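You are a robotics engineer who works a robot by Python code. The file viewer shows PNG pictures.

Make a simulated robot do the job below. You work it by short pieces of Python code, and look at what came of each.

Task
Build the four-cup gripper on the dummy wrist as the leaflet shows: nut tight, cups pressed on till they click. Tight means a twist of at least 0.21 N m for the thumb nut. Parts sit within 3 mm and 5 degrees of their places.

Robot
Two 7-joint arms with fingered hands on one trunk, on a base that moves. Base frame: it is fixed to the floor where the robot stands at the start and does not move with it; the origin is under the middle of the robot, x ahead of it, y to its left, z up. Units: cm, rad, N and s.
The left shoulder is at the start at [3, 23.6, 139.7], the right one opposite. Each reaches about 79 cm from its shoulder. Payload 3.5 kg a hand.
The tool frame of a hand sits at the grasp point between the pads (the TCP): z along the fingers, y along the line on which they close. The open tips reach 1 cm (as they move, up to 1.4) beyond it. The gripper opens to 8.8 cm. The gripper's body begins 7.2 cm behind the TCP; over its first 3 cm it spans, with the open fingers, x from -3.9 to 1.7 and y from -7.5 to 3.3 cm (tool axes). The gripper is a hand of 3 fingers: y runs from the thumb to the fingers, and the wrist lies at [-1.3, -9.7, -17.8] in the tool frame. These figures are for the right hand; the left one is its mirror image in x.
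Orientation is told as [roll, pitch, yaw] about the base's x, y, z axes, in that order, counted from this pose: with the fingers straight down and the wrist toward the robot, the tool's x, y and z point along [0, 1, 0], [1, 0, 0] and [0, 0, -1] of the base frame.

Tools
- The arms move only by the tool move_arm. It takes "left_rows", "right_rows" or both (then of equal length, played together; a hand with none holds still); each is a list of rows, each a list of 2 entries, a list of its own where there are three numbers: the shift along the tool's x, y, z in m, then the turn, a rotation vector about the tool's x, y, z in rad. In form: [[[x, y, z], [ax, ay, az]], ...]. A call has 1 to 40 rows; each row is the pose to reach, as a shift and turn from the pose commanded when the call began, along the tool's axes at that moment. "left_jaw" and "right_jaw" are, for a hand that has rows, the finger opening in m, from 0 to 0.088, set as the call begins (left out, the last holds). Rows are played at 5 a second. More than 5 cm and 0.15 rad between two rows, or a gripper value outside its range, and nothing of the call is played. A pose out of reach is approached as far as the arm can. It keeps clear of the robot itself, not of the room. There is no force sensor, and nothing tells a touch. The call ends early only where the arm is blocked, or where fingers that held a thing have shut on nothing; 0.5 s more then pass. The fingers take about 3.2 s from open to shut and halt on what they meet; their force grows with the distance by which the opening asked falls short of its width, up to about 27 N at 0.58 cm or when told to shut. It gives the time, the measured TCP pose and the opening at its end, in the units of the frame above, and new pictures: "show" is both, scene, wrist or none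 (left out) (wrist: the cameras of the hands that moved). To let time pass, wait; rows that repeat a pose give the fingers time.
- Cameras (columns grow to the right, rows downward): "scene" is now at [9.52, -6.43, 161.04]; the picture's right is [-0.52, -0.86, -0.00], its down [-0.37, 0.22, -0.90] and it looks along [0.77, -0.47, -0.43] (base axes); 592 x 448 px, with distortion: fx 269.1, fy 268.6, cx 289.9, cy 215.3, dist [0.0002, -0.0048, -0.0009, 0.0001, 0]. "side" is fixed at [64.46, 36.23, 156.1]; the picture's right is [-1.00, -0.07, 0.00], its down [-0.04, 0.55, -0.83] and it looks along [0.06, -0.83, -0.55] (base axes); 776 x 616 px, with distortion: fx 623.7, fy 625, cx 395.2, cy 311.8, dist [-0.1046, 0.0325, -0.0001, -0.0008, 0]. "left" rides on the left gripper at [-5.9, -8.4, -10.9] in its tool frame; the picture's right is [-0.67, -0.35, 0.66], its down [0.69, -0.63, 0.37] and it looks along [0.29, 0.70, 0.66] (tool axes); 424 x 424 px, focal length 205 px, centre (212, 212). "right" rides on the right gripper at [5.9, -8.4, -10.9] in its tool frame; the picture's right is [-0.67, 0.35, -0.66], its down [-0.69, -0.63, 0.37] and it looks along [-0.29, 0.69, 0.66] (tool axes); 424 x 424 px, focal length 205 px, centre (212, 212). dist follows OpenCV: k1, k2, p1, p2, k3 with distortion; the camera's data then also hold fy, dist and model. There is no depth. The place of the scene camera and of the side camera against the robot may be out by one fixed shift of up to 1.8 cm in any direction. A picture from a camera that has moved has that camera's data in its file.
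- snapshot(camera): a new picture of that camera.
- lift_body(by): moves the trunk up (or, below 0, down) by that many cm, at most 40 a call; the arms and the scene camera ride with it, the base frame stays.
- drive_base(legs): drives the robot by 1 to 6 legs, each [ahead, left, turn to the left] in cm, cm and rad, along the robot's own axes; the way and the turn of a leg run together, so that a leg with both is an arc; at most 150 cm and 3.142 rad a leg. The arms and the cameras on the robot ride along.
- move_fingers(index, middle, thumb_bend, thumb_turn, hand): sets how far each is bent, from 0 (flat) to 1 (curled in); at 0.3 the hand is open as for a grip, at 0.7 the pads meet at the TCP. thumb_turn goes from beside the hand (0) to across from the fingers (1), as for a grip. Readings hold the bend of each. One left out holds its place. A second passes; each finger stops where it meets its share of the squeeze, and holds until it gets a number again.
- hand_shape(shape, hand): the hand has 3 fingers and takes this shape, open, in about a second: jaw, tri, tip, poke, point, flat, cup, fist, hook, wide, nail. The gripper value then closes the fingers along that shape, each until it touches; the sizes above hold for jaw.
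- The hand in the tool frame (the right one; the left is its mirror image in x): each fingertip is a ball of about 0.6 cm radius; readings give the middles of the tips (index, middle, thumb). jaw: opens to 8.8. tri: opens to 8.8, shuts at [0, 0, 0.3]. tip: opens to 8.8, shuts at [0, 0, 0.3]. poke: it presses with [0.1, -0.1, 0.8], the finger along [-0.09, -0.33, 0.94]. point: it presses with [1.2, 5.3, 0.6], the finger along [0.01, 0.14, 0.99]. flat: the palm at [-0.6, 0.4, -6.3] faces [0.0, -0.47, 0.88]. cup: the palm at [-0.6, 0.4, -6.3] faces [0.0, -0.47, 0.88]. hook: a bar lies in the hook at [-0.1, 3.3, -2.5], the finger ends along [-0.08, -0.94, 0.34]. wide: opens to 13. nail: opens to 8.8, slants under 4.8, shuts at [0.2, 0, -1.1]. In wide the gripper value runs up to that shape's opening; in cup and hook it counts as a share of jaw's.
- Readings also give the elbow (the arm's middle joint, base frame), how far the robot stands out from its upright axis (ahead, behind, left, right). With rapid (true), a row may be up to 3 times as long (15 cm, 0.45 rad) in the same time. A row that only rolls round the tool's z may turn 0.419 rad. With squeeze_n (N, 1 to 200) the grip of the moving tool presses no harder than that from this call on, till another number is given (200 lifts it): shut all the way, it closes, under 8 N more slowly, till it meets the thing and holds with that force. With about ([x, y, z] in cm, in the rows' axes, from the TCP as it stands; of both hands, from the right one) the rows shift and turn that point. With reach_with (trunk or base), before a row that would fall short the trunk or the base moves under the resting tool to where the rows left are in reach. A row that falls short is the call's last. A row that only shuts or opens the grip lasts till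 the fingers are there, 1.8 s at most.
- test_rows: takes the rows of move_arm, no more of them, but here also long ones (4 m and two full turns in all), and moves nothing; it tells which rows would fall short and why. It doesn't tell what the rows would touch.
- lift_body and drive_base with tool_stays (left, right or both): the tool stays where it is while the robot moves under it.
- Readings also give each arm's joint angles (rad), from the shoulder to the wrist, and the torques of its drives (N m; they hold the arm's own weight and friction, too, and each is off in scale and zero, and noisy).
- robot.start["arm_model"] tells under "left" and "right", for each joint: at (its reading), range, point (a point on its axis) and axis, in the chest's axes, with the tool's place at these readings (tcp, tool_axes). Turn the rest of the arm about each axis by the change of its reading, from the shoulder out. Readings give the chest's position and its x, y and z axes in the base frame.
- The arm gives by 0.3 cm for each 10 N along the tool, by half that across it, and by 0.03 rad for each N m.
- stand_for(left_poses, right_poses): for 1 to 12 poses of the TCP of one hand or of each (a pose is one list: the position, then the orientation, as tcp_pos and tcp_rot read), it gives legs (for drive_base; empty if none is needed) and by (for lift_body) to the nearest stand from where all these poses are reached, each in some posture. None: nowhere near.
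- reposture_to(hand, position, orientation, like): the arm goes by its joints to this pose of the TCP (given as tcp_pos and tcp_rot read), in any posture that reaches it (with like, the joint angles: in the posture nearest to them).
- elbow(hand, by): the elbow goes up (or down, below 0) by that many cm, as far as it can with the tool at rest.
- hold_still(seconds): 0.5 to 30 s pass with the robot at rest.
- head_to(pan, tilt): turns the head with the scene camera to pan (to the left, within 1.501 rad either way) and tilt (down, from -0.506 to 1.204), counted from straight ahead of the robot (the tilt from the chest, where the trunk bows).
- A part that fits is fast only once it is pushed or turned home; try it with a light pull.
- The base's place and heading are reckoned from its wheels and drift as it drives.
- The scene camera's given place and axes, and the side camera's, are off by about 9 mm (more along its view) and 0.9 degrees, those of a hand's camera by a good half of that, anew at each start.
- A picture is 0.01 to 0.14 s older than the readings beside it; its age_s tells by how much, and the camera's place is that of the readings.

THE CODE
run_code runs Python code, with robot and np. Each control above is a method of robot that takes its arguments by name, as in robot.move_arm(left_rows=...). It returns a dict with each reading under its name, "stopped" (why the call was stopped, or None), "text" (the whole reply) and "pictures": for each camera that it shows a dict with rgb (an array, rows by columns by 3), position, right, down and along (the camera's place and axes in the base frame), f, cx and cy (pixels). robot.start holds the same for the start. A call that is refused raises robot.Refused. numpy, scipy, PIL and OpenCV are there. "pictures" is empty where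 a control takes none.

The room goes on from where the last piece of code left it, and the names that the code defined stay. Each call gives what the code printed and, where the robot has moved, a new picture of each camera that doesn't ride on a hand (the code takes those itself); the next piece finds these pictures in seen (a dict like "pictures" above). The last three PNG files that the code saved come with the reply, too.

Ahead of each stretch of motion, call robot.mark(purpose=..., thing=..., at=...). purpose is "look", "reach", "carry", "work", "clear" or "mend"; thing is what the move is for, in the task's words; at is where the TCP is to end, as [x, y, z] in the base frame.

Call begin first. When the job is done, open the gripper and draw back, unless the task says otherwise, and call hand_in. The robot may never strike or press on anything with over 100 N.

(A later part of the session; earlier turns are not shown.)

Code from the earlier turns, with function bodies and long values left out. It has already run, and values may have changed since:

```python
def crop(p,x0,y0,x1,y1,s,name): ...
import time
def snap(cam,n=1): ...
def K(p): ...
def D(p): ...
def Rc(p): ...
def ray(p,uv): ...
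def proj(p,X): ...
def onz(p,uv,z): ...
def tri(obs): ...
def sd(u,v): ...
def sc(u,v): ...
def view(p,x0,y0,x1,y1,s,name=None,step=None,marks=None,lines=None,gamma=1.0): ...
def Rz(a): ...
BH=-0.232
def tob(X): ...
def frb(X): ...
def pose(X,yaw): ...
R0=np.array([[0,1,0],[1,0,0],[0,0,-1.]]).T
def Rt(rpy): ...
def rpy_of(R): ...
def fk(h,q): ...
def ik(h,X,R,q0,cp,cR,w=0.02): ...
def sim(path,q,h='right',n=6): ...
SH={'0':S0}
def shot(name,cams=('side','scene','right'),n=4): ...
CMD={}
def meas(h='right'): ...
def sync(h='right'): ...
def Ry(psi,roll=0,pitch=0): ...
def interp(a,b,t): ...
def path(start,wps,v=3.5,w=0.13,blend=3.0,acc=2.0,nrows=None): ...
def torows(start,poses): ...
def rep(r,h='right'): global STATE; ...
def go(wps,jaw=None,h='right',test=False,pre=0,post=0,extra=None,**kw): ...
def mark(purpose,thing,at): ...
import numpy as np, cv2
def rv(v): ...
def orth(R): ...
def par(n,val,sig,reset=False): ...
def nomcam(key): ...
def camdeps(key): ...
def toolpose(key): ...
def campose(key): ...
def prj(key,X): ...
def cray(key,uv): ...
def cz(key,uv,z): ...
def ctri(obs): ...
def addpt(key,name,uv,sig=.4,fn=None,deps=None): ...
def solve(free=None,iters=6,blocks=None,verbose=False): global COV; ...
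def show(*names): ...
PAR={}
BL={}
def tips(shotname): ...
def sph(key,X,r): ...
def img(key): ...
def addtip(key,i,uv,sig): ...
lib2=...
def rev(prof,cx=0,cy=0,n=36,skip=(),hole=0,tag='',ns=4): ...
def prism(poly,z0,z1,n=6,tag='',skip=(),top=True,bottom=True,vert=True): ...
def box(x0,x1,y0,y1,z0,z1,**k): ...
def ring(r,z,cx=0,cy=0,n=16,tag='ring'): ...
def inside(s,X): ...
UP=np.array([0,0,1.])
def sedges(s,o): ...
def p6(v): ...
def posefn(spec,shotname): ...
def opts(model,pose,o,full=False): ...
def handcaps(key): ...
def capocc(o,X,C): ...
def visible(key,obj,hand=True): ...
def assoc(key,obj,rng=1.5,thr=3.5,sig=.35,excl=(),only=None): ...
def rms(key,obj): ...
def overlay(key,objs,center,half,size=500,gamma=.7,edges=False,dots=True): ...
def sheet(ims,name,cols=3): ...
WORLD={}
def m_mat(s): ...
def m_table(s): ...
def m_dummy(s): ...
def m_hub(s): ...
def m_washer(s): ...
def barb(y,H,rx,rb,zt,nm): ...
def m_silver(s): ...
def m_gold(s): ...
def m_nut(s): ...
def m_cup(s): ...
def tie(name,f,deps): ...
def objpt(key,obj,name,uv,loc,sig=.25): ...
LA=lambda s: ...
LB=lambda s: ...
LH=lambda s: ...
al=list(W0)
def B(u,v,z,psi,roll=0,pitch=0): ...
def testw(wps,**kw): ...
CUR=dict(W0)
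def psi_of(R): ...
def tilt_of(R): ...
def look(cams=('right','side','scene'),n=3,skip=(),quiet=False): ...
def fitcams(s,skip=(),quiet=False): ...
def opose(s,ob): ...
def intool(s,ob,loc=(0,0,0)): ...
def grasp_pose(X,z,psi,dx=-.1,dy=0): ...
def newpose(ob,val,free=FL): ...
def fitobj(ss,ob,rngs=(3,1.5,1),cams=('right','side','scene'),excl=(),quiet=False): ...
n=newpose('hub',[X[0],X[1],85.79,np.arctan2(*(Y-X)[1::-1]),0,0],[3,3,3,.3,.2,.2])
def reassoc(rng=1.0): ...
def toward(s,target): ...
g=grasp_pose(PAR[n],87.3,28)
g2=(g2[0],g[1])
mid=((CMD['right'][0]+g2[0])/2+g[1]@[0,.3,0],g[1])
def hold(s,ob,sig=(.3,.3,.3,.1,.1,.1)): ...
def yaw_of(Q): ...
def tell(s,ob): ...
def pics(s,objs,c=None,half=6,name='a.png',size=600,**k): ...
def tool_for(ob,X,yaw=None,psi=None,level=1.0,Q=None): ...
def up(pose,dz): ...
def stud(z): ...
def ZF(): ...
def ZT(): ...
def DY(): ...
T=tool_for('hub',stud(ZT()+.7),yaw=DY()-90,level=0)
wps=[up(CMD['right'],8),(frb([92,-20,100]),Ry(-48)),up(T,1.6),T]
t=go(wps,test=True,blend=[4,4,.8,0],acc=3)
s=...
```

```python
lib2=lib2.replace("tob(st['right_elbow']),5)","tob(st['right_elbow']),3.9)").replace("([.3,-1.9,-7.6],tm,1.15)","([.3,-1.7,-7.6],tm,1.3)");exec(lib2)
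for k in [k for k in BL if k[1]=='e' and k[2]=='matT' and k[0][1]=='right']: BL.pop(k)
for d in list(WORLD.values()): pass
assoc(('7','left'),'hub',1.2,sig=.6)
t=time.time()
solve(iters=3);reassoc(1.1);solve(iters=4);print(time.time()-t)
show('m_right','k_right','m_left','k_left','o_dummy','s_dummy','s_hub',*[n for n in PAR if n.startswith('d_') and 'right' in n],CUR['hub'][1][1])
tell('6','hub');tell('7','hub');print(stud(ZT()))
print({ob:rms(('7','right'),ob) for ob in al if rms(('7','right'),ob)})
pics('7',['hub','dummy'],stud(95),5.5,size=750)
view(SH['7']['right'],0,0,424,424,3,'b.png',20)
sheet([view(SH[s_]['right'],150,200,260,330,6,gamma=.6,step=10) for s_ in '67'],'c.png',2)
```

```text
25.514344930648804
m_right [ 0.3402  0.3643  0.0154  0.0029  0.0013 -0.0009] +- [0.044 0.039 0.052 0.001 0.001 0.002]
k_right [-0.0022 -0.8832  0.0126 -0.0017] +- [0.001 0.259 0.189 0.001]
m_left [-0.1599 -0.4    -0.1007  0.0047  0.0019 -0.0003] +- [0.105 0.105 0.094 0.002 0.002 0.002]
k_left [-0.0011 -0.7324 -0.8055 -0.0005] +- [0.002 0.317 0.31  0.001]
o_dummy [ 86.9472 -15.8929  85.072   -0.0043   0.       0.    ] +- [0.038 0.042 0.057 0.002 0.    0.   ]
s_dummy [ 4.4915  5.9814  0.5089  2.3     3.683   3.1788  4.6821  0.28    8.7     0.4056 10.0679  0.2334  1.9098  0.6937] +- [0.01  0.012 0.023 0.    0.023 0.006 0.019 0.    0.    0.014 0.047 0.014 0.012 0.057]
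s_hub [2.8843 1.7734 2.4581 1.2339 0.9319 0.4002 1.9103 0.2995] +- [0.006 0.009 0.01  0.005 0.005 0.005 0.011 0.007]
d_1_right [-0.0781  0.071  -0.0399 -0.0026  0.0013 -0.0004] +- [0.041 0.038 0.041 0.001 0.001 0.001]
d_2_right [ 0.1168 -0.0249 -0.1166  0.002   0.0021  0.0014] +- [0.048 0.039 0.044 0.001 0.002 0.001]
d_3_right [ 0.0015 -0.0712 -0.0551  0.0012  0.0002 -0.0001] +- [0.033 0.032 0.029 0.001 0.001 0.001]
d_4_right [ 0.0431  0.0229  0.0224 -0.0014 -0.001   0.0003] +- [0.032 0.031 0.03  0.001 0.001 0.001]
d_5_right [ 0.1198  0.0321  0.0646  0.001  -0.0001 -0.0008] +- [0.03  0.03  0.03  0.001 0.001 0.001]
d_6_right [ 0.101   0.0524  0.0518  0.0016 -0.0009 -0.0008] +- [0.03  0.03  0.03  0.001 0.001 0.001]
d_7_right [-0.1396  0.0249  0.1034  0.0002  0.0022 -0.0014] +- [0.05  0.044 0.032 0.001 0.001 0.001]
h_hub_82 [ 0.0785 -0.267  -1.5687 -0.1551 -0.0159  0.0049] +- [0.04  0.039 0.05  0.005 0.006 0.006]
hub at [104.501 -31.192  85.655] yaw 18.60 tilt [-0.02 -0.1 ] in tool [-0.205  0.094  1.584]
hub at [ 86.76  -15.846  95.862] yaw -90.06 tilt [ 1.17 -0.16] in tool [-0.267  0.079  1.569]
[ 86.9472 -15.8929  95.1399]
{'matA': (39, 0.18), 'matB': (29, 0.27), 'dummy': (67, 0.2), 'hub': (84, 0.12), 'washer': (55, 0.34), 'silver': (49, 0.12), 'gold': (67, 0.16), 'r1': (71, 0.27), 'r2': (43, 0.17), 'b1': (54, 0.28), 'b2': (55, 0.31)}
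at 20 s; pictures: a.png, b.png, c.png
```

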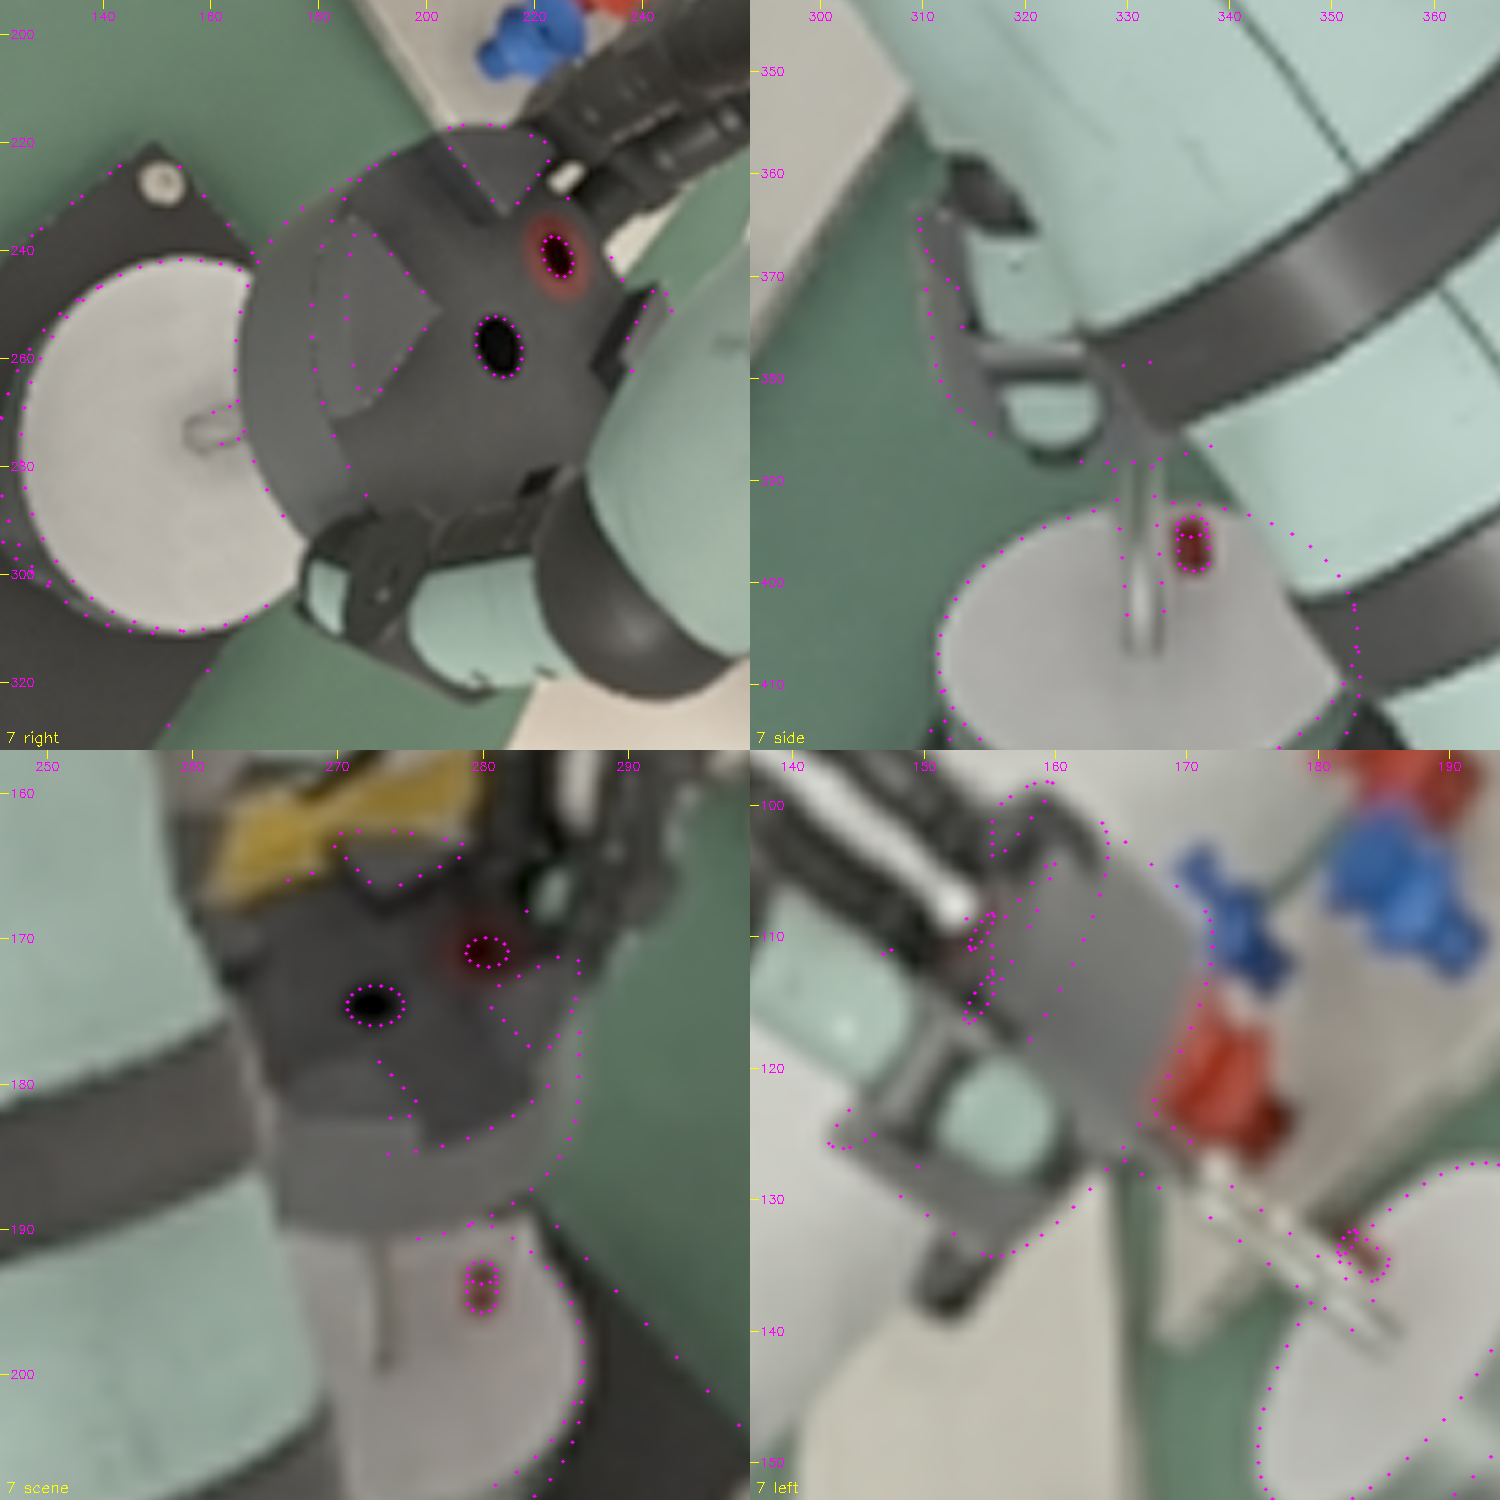

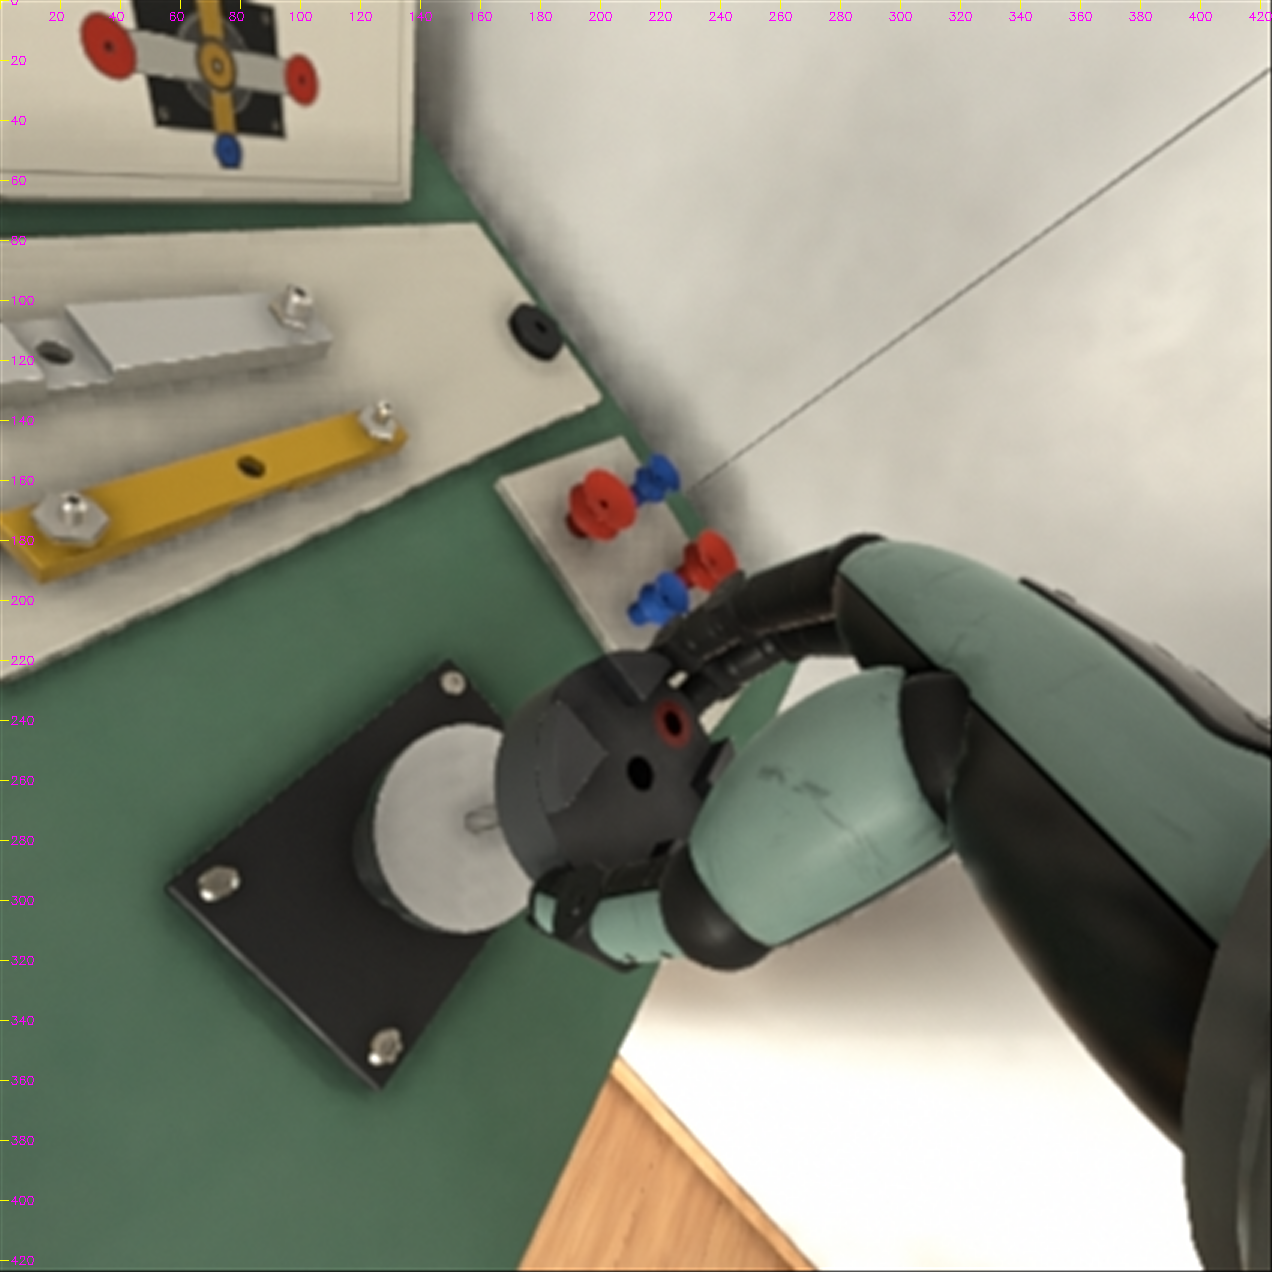

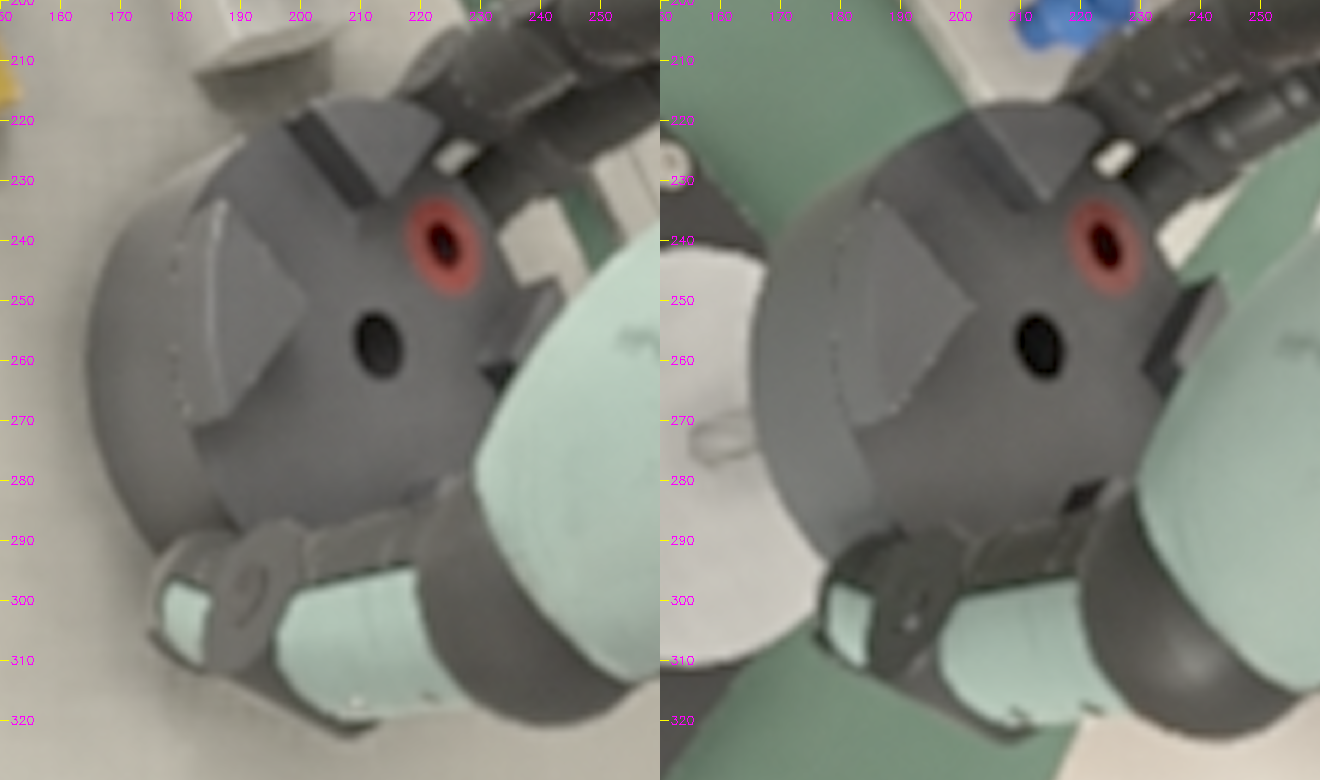

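```python
def aim(s,ob,X,dyaw=0,level=0.0,loc=(0,0,0)):
    # command that brings the held part's point loc to X, turning it by dyaw and taking out a share of its tilt
    q,Q=opose(s,ob);q=q+Q@np.array(loc,float);c=SH[s]['cmd']
    dR=Rz(np.radians(dyaw))@rv(level*np.cross(Q[:,2],UP))
    return (frb(np.asarray(X)+dR@(tob(c[0])-q)),Rz(BH)@dR@Rz(-BH)@c[1])
def relook(ob,cams=('right','side','scene'),rngs=(3,1.5,1),**k):
    s=look(cams,skip=('matT',)+k.get('skip',()));hold(s,ob);fitobj(s,ob,rngs,cams);tell(s,ob);print('stud',stud(ZT()).round(3),'flange',ZF().round(3));return s
A=aim('7','hub',stud(ZT()+.3),level=.5);A2=aim('7','hub',stud(ZT()-.6),level=.6)
r=go([A,A2],v=.4,blend=.1)
s=relook('hub',('right','side','scene','left'));pics(s,['hub','dummy'],stud(94),5.5,size=600)
```

```text
t 21.5 stop None | B [ 87.15 -15.76  95.95] rp [0.011, -0.009] psi -81.13 open 4.93 | meas-cmd [-0.03  0.06 -0.21] [-0.005  0.001 -0.002]
   q [0.431, -0.155, 0.291, 2.136, 0.234, -2.85, 2.122] tau [7.94, 0.26, -1.31, 2.56, -0.18, -0.12, -0.08] elb [62.8 -4.4 94.5] chest [43.46, 0.09, 121.83] tips [[0.52, 3.13, 0.27], [-0.9, 3.29, 0.28], [-0.01, -3.23, 0.21]]
   TEXT ["right joints allow a turn about the tool's z of: [0.0, -6.283]"]
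shot 8 tool [ 87.211 -15.743  96.113] psi -81.16 tilt [-0.6   0.24] tool-cmd [ 0.033  0.078 -0.048] tool-meas [0.061 0.022 0.163] d [-0.1629 -0.0945  0.1087  0.0004  0.0024 -0.0013] sd [0.0093 0.0076 0.015 ]
    {'matA': (46, 0.2), 'matB': (32, 0.4), 'dummy': (64, 0.24), 'washer': (55, 0.32), 'silver': (51, 0.19), 'gold': (70, 0.15), 'r1': (69, 0.3), 'r2': (35, 0.19), 'b1': (50, 0.33), 'b2': (46, 0.33)}
h_hub_86 [ 0.0638 -0.288  -1.5668 -0.1557 -0.0209  0.015 ] +- [0.017 0.012 0.015 0.004 0.005 0.005]
    [('8', 'right', (87, 0.12)), ('8', 'side', (25, 0.28)), ('8', 'scene', (63, 0.2)), ('8', 'left', (81, 0.32))]
hub at [ 86.952 -15.857  94.544] yaw -90.08 tilt [ 0.71 -0.42] in tool [-0.288  0.064  1.567]
stud [ 86.947 -15.893  95.14 ] flange 89.754
at 22 s; pictures: scene, side, a.png
```

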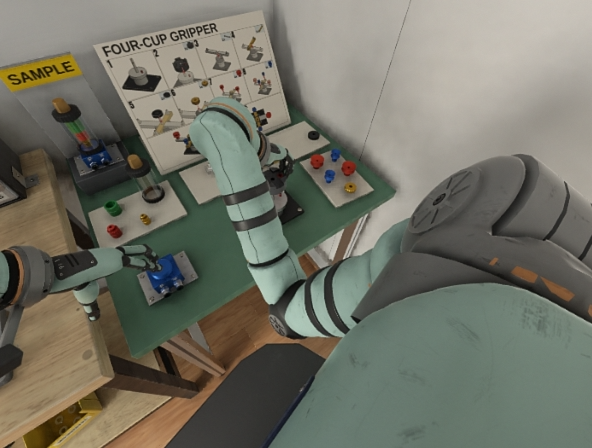

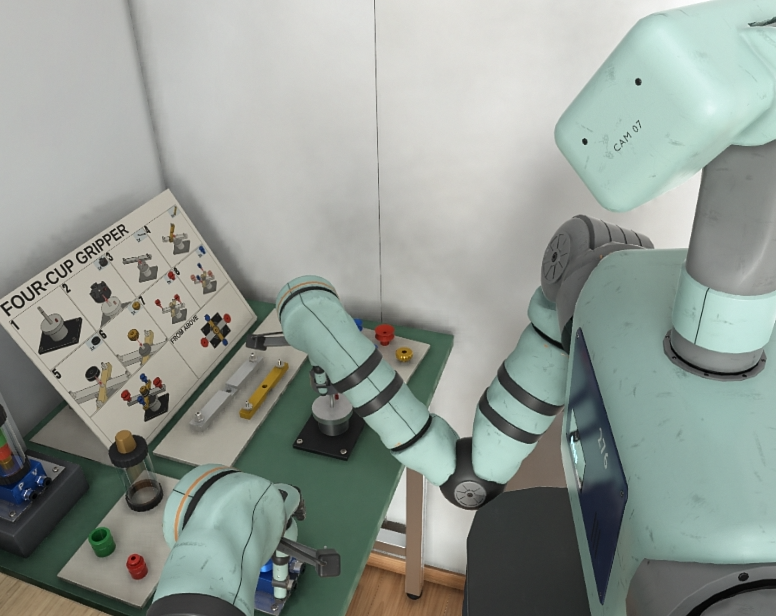

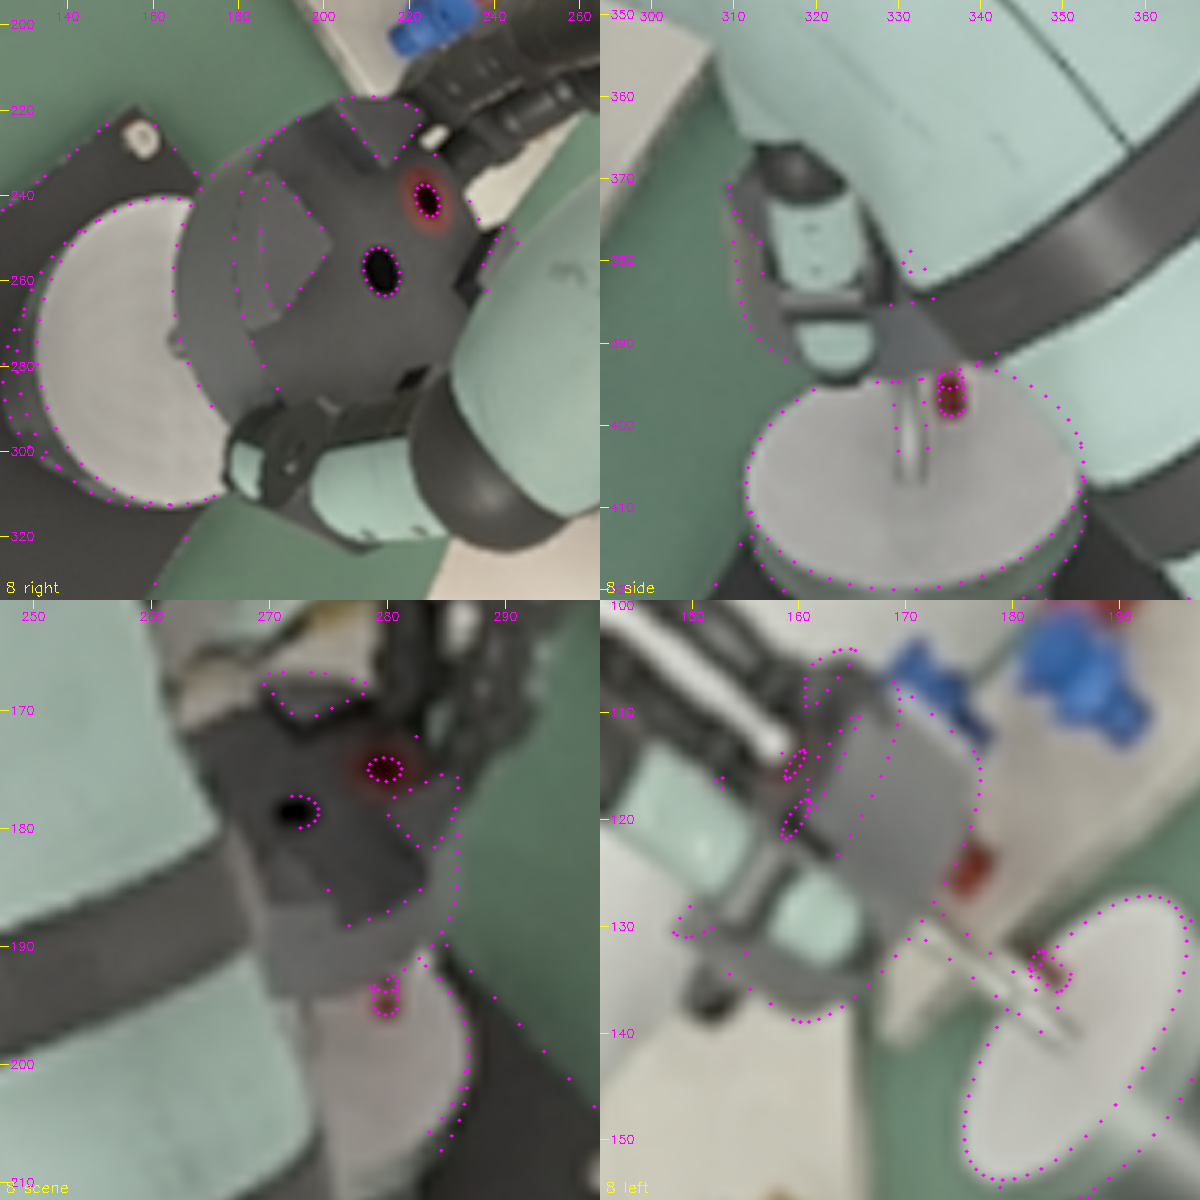

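```python
A=aim(s,'hub',stud(ZF()-.05),level=.4)
t=go([A],v=.8,acc=3,test=True)
if 'every row' in t:
    r=go([A],v=.8,acc=3)
    s=relook('hub',('right','side','scene','left'));pics(s,['hub','dummy'],stud(91),5.5,size=600)
```

```text
9 rows: every row is in reach
right fingertips at the last pose, as now bent (base frame): [[81.5, -38.7, 90.9], [80.1, -38.6, 90.9], [81.5, -32.2, 91.0]]
t 23.8 stop None | B [ 87.17 -15.86  91.17] rp [0.021, -0.009] psi -81.13 open 5.04 | meas-cmd [ 0.01 -0.01 -0.15] [-0.002 -0.005 -0.002]
   q [0.29, -0.042, 0.171, 2.075, 0.447, -2.861, 2.374] tau [6.7, 0.24, -0.2, 2.83, -0.19, -0.23, -0.13] elb [60.4 -8.7 93. ] chest [43.46, 0.09, 121.8] tips [[0.52, 3.13, 0.27], [-0.9, 3.29, 0.28], [0.04, -3.19, 0.32]]
   TEXT ["right joints allow a turn about the tool's z of: [0.175, -6.283]"]
shot 9 tool [ 87.191 -15.765  91.349] psi -81.25 tilt [-1.08  0.24] tool-cmd [0.027 0.087 0.026] tool-meas [0.019 0.097 0.179] d [-0.0605  0.0142  0.0946  0.0005  0.0036 -0.0003] sd [0.0054 0.0074 0.01  ]
    {'matA': (46, 0.17), 'matB': (30, 0.28), 'dummy': (74, 0.28), 'washer': (54, 0.29), 'silver': (49, 0.24), 'gold': (67, 0.15), 'r1': (69, 0.24), 'r2': (41, 0.21), 'b1': (44, 0.32), 'b2': (38, 0.35)}
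h_hub_90 [ 0.0347 -0.2537 -1.5591 -0.164  -0.0279  0.0038] +- [0.018 0.012 0.018 0.004 0.005 0.005]
    [('9', 'right', (74, 0.2)), ('9', 'side', (43, 0.23)), ('9', 'scene', (24, 0.37)), ('9', 'left', (82, 0.38))]
hub at [ 86.975 -15.844  89.786] yaw -90.65 tilt [0.53 0.27] in tool [-0.254  0.035  1.559]
stud [ 86.947 -15.893  95.14 ] flange 89.754
at 24 s; pictures: scene, side, a.png
```

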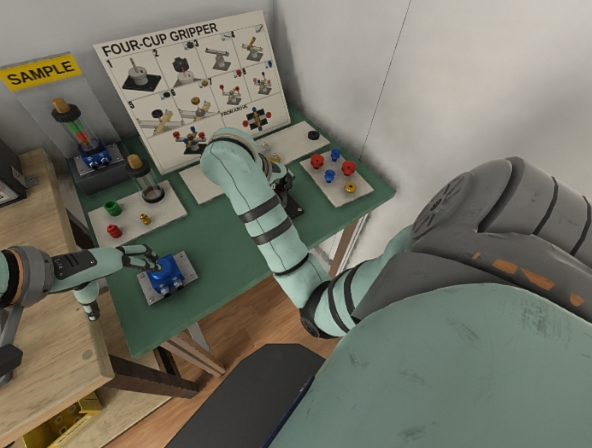

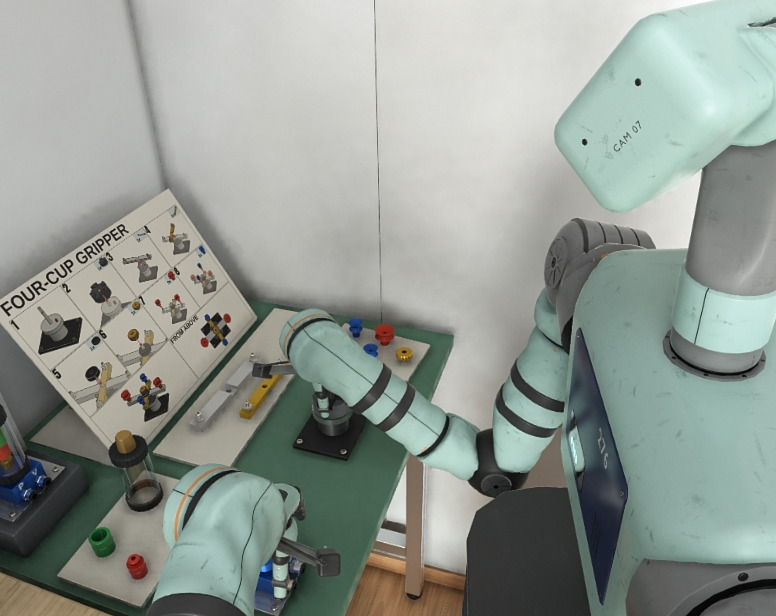

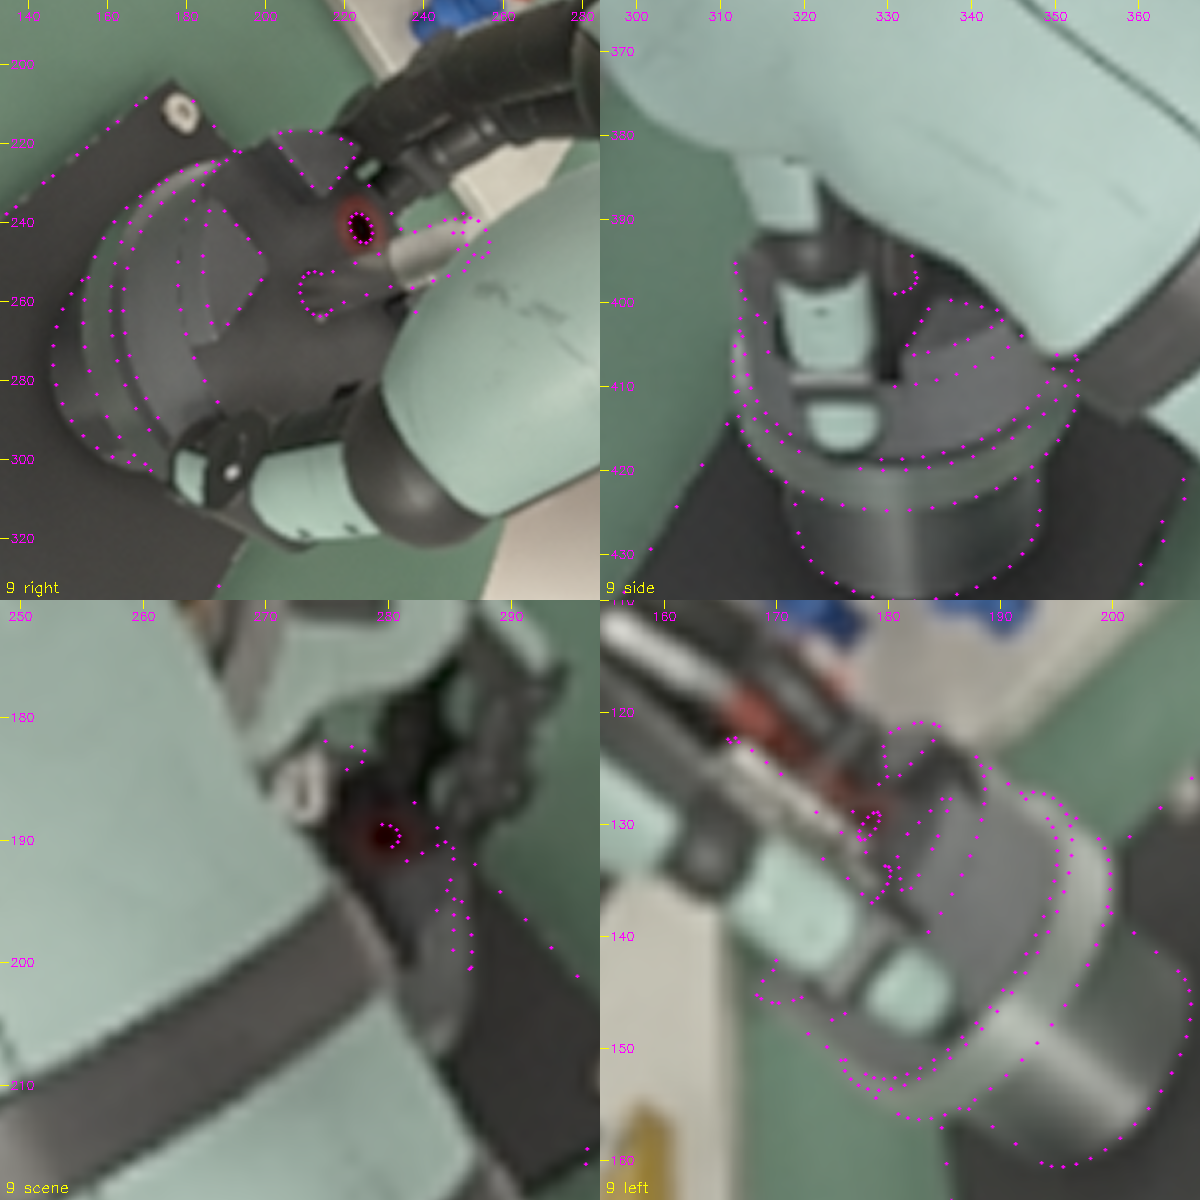

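```python
def release(s,ob,free=(1,1,1,.2,.1,.1)):
    q,Q=opose(s,ob);free=list(free)
    if CUR[ob][0] in('washer','nut','red','blue'): free[3]=1e-6
    return newpose(ob,[*q,np.radians(yaw_of(Q)),0,0],free)
def ZM(): return PAR['o_matA'][2]
def onbar(ob,y):
    q,Q=p6(PAR[CUR[ob][1]]);return q+Q@[0,y,0],yaw_of(Q)
mark('clear','hub',up(CMD['right'],6)[0])
r=go([],jaw=7,pre=1);release(s,'hub')
X,ps=onbar('silver',-3.9);g=grasp_pose(X,ZM()+1.1,ps,dx=0)
mark('reach','silver bar',g[0])
wps=[B(87.2,-15.9,98.5,-55),(g[0]+frb([-4,0,10]),Ry(-10)),up(g,5)]
if r['right_opening']>6.5 and 'every row' in go(wps,test=True,blend=[2.5,4,0]):
    r=go(wps,blend=[2.5,4,0])
    s=look(('right','side','scene','left'),skip=('matT','hub'));fitobj(s,'hub',cams=('side','scene','left'));tell(s,'hub');print(stud(ZF()));tell(s,'silver')
    pics(s,['hub','dummy'],stud(91),5.5,size=500);pics(s,['silver','gold'],X,11,'b.png')
```

```text
t 25.0 stop None | B [ 87.17 -15.86  91.16] rp [0.021, -0.009] psi -81.13 open 7.0 | meas-cmd [ 0.01 -0.01 -0.16] [-0.002 -0.005 -0.002]
   q [0.29, -0.042, 0.173, 2.075, 0.447, -2.861, 2.374] tau [6.84, 0.75, -0.51, 2.94, -0.21, -0.19, -0.05] elb [60.2 -9.  92.8] chest [43.46, 0.09, 121.8] tips [[0.48, 4.15, 0.29], [-0.98, 4.2, 0.35], [0.0, -4.1, 0.3]]
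   TEXT ["right joints allow a turn about the tool's z of: [0.175, -6.283]"]
13 rows: every row is in reach
right fingertips at the last pose, as now bent (base frame): [[102.9, -46.2, 91.4], [102.5, -47.7, 91.4], [94.8, -44.3, 91.4]]
t 28.6 stop None | B [106.47 -21.65  91.76] rp [-0.002, 0.001] psi -3.84 open 7.07 | meas-cmd [-0.16 -0.09  0.  ] [-0.002  0.002 -0.006]
   q [0.461, 0.641, 0.15, 1.494, 0.902, -1.593, 0.714] tau [9.85, 7.83, 3.35, 3.15, -0.03, 0.23, -0.04] elb [ 69.6 -25.4 101.1] chest [43.52, 0.02, 121.91] tips [[0.48, 4.15, 0.29], [-0.98, 4.2, 0.35], [0.0, -4.1, 0.3]]
   TEXT ["right joints allow a turn about the tool's z of: [1.92, -1.571]"]
shot 10 tool [106.575 -21.526  91.693] psi -3.82 tilt [0.04 0.13] tool-cmd [-0.051  0.029 -0.064] tool-meas [ 0.104  0.124 -0.067] d [-0.1133  0.0267 -0.0596 -0.      0.0004 -0.0013] sd [0.0071 0.0065 0.009 ]
    {'matA': (26, 0.08), 'washer': (58, 0.2), 'silver': (72, 0.23), 'gold': (64, 0.14)}
o_hub_91 [ 86.9973 -15.888   89.7707  -1.5842   0.0048  -0.0021] +- [0.028 0.039 0.037 0.01  0.007 0.008]
    [('10', 'side', (115, 0.13)), ('10', 'scene', (105, 0.2)), ('10', 'left', (102, 0.43))]
hub at [ 86.997 -15.888  89.771] yaw -90.77 tilt [-0.12 -0.28] in tool [  4.324 -19.909   1.923]
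[ 86.9472 -15.8929  89.7541]
silver at [106.863 -17.662  85.655] yaw -3.48 tilt [0. 0.] in tool [3.888 0.033 6.029]
at 29 s; pictures: scene, side, a.png, b.png
```

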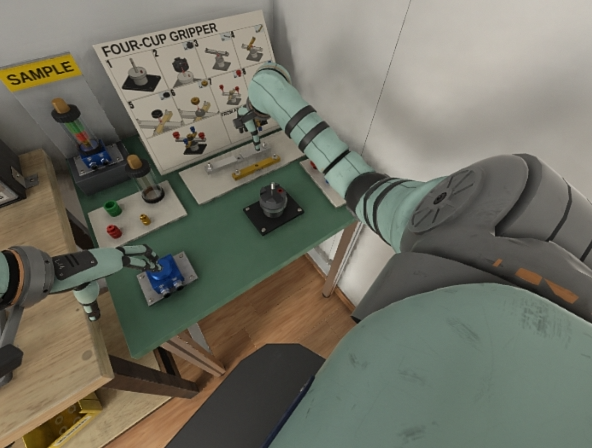

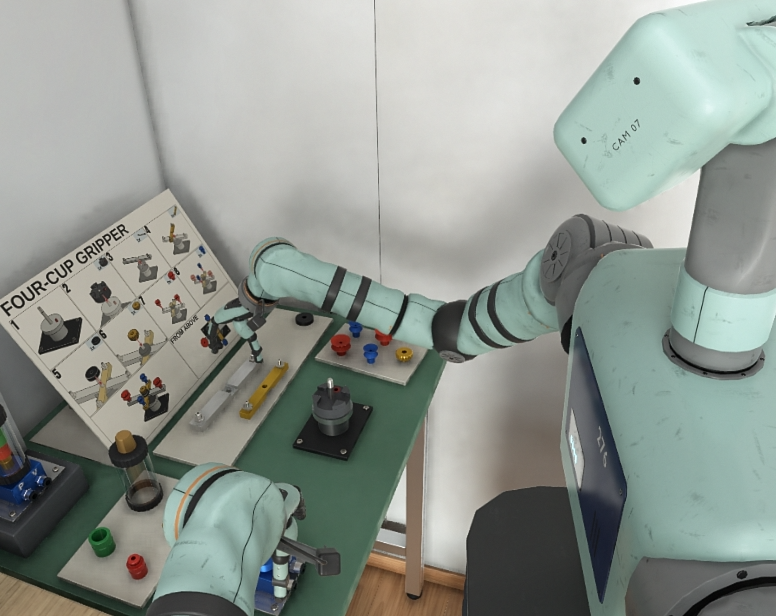

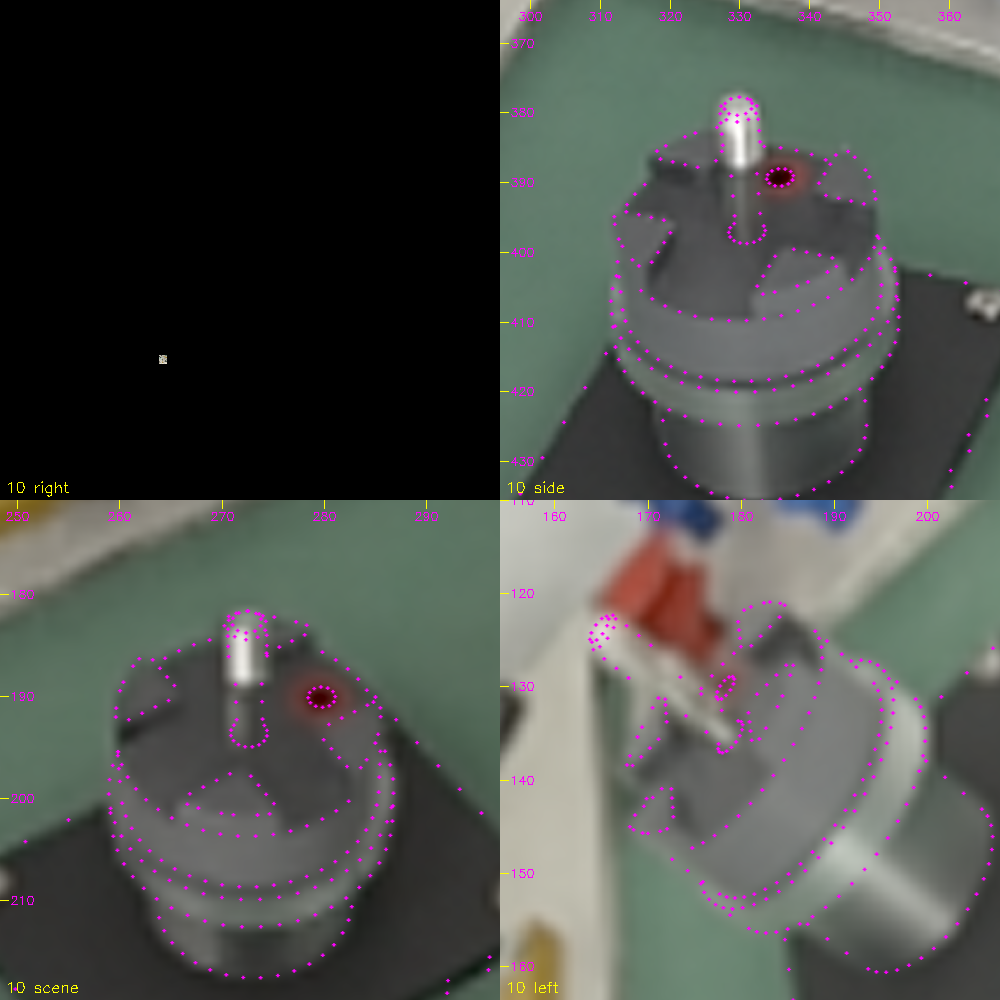

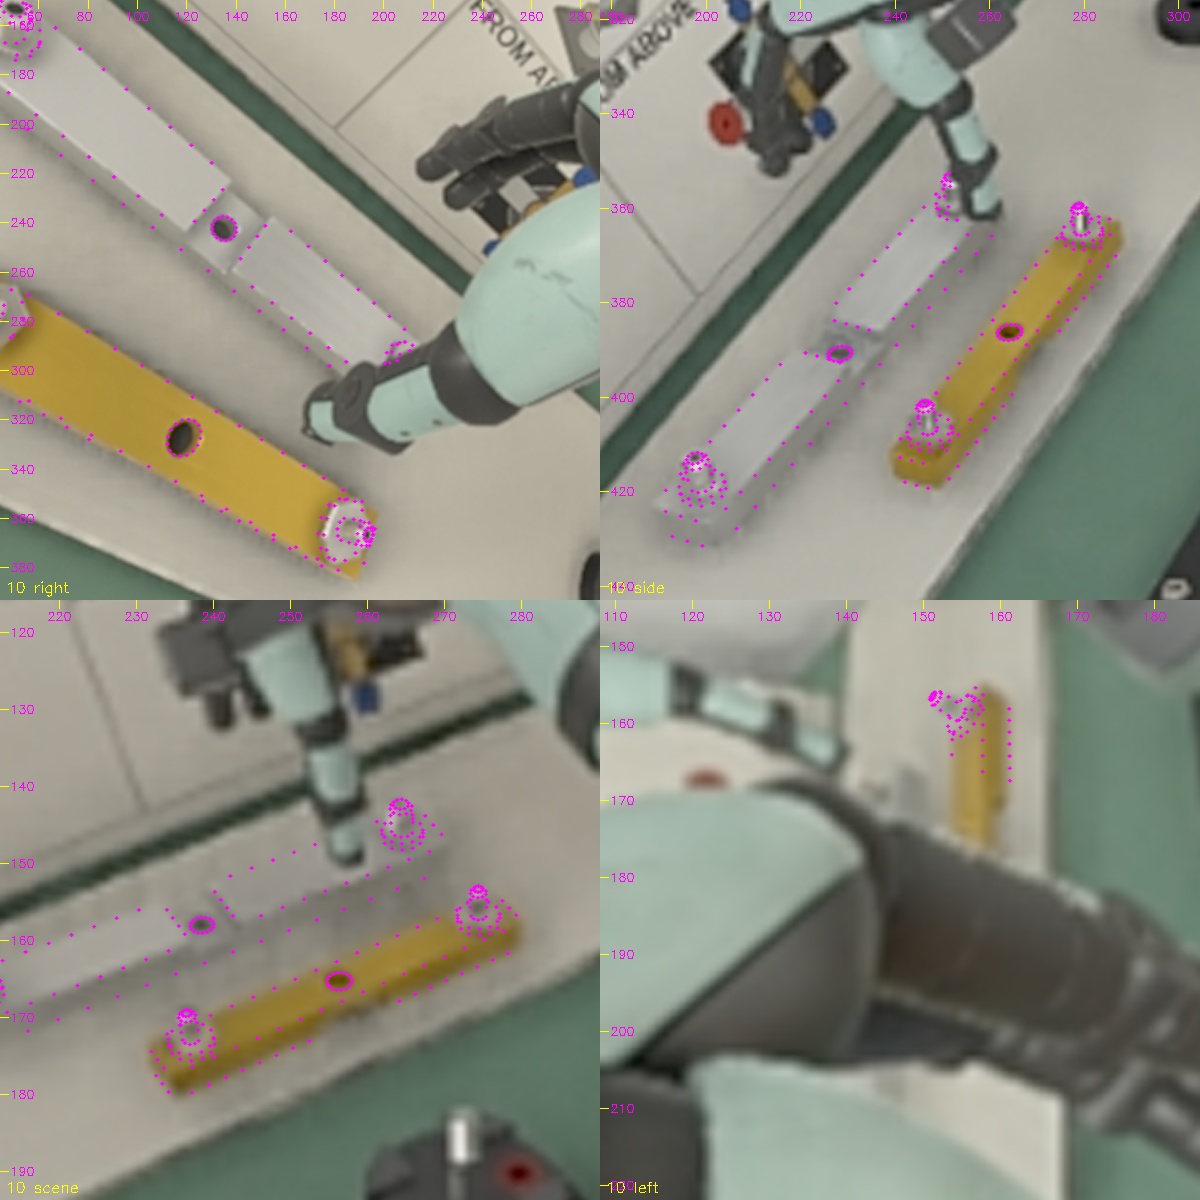

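```python
g=grasp_pose(onbar('silver',-3.8)[0],ZM()+1.1,ps,dx=0,dy=.05)
g2=toward(s,g)
r=go([g2],jaw=3.9,v=1.1)
s=look(skip=('matT',));tell(s,'silver');pics(s,['silver','gold'],X,7)
```

```text
t 30.1 stop None | B [106.77 -21.36  86.74] rp [-0.001, 0.002] psi -3.21 open 3.85 | meas-cmd [ 0.14  0.12 -0.08] [-0.002  0.003 -0.001]
   q [0.429, 0.609, 0.11, 1.395, 0.82, -1.414, 0.63] tau [8.37, 8.25, 3.53, 2.72, 0.03, 0.19, -0.12] elb [ 68.4 -25.   99.9] chest [43.51, 0.03, 121.92] tips [[0.5, 2.52, 0.29], [-0.88, 2.42, 0.25], [0.02, -2.62, 0.31]]
   TEXT ["right joints allow a turn about the tool's z of: [1.92, -1.396]"]
shot 11 tool [106.669 -21.357  86.796] psi -3.26 tilt [0.11 0.06] tool-cmd [ 0.035  0.125 -0.025] tool-meas [-0.103  0.006  0.056] d [ 0.0118  0.0738 -0.0064 -0.0001 -0.0023  0.0004] sd [0.0027 0.0046 0.006 ]
    {'matA': (20, 0.25), 'washer': (42, 0.23), 'silver': (61, 0.33), 'gold': (66, 0.16)}
silver at [106.863 -17.662  85.655] yaw -3.48 tilt [0. 0.] in tool [ 3.701 -0.015  1.137]
at 30 s; pictures: scene, side, a.png
```

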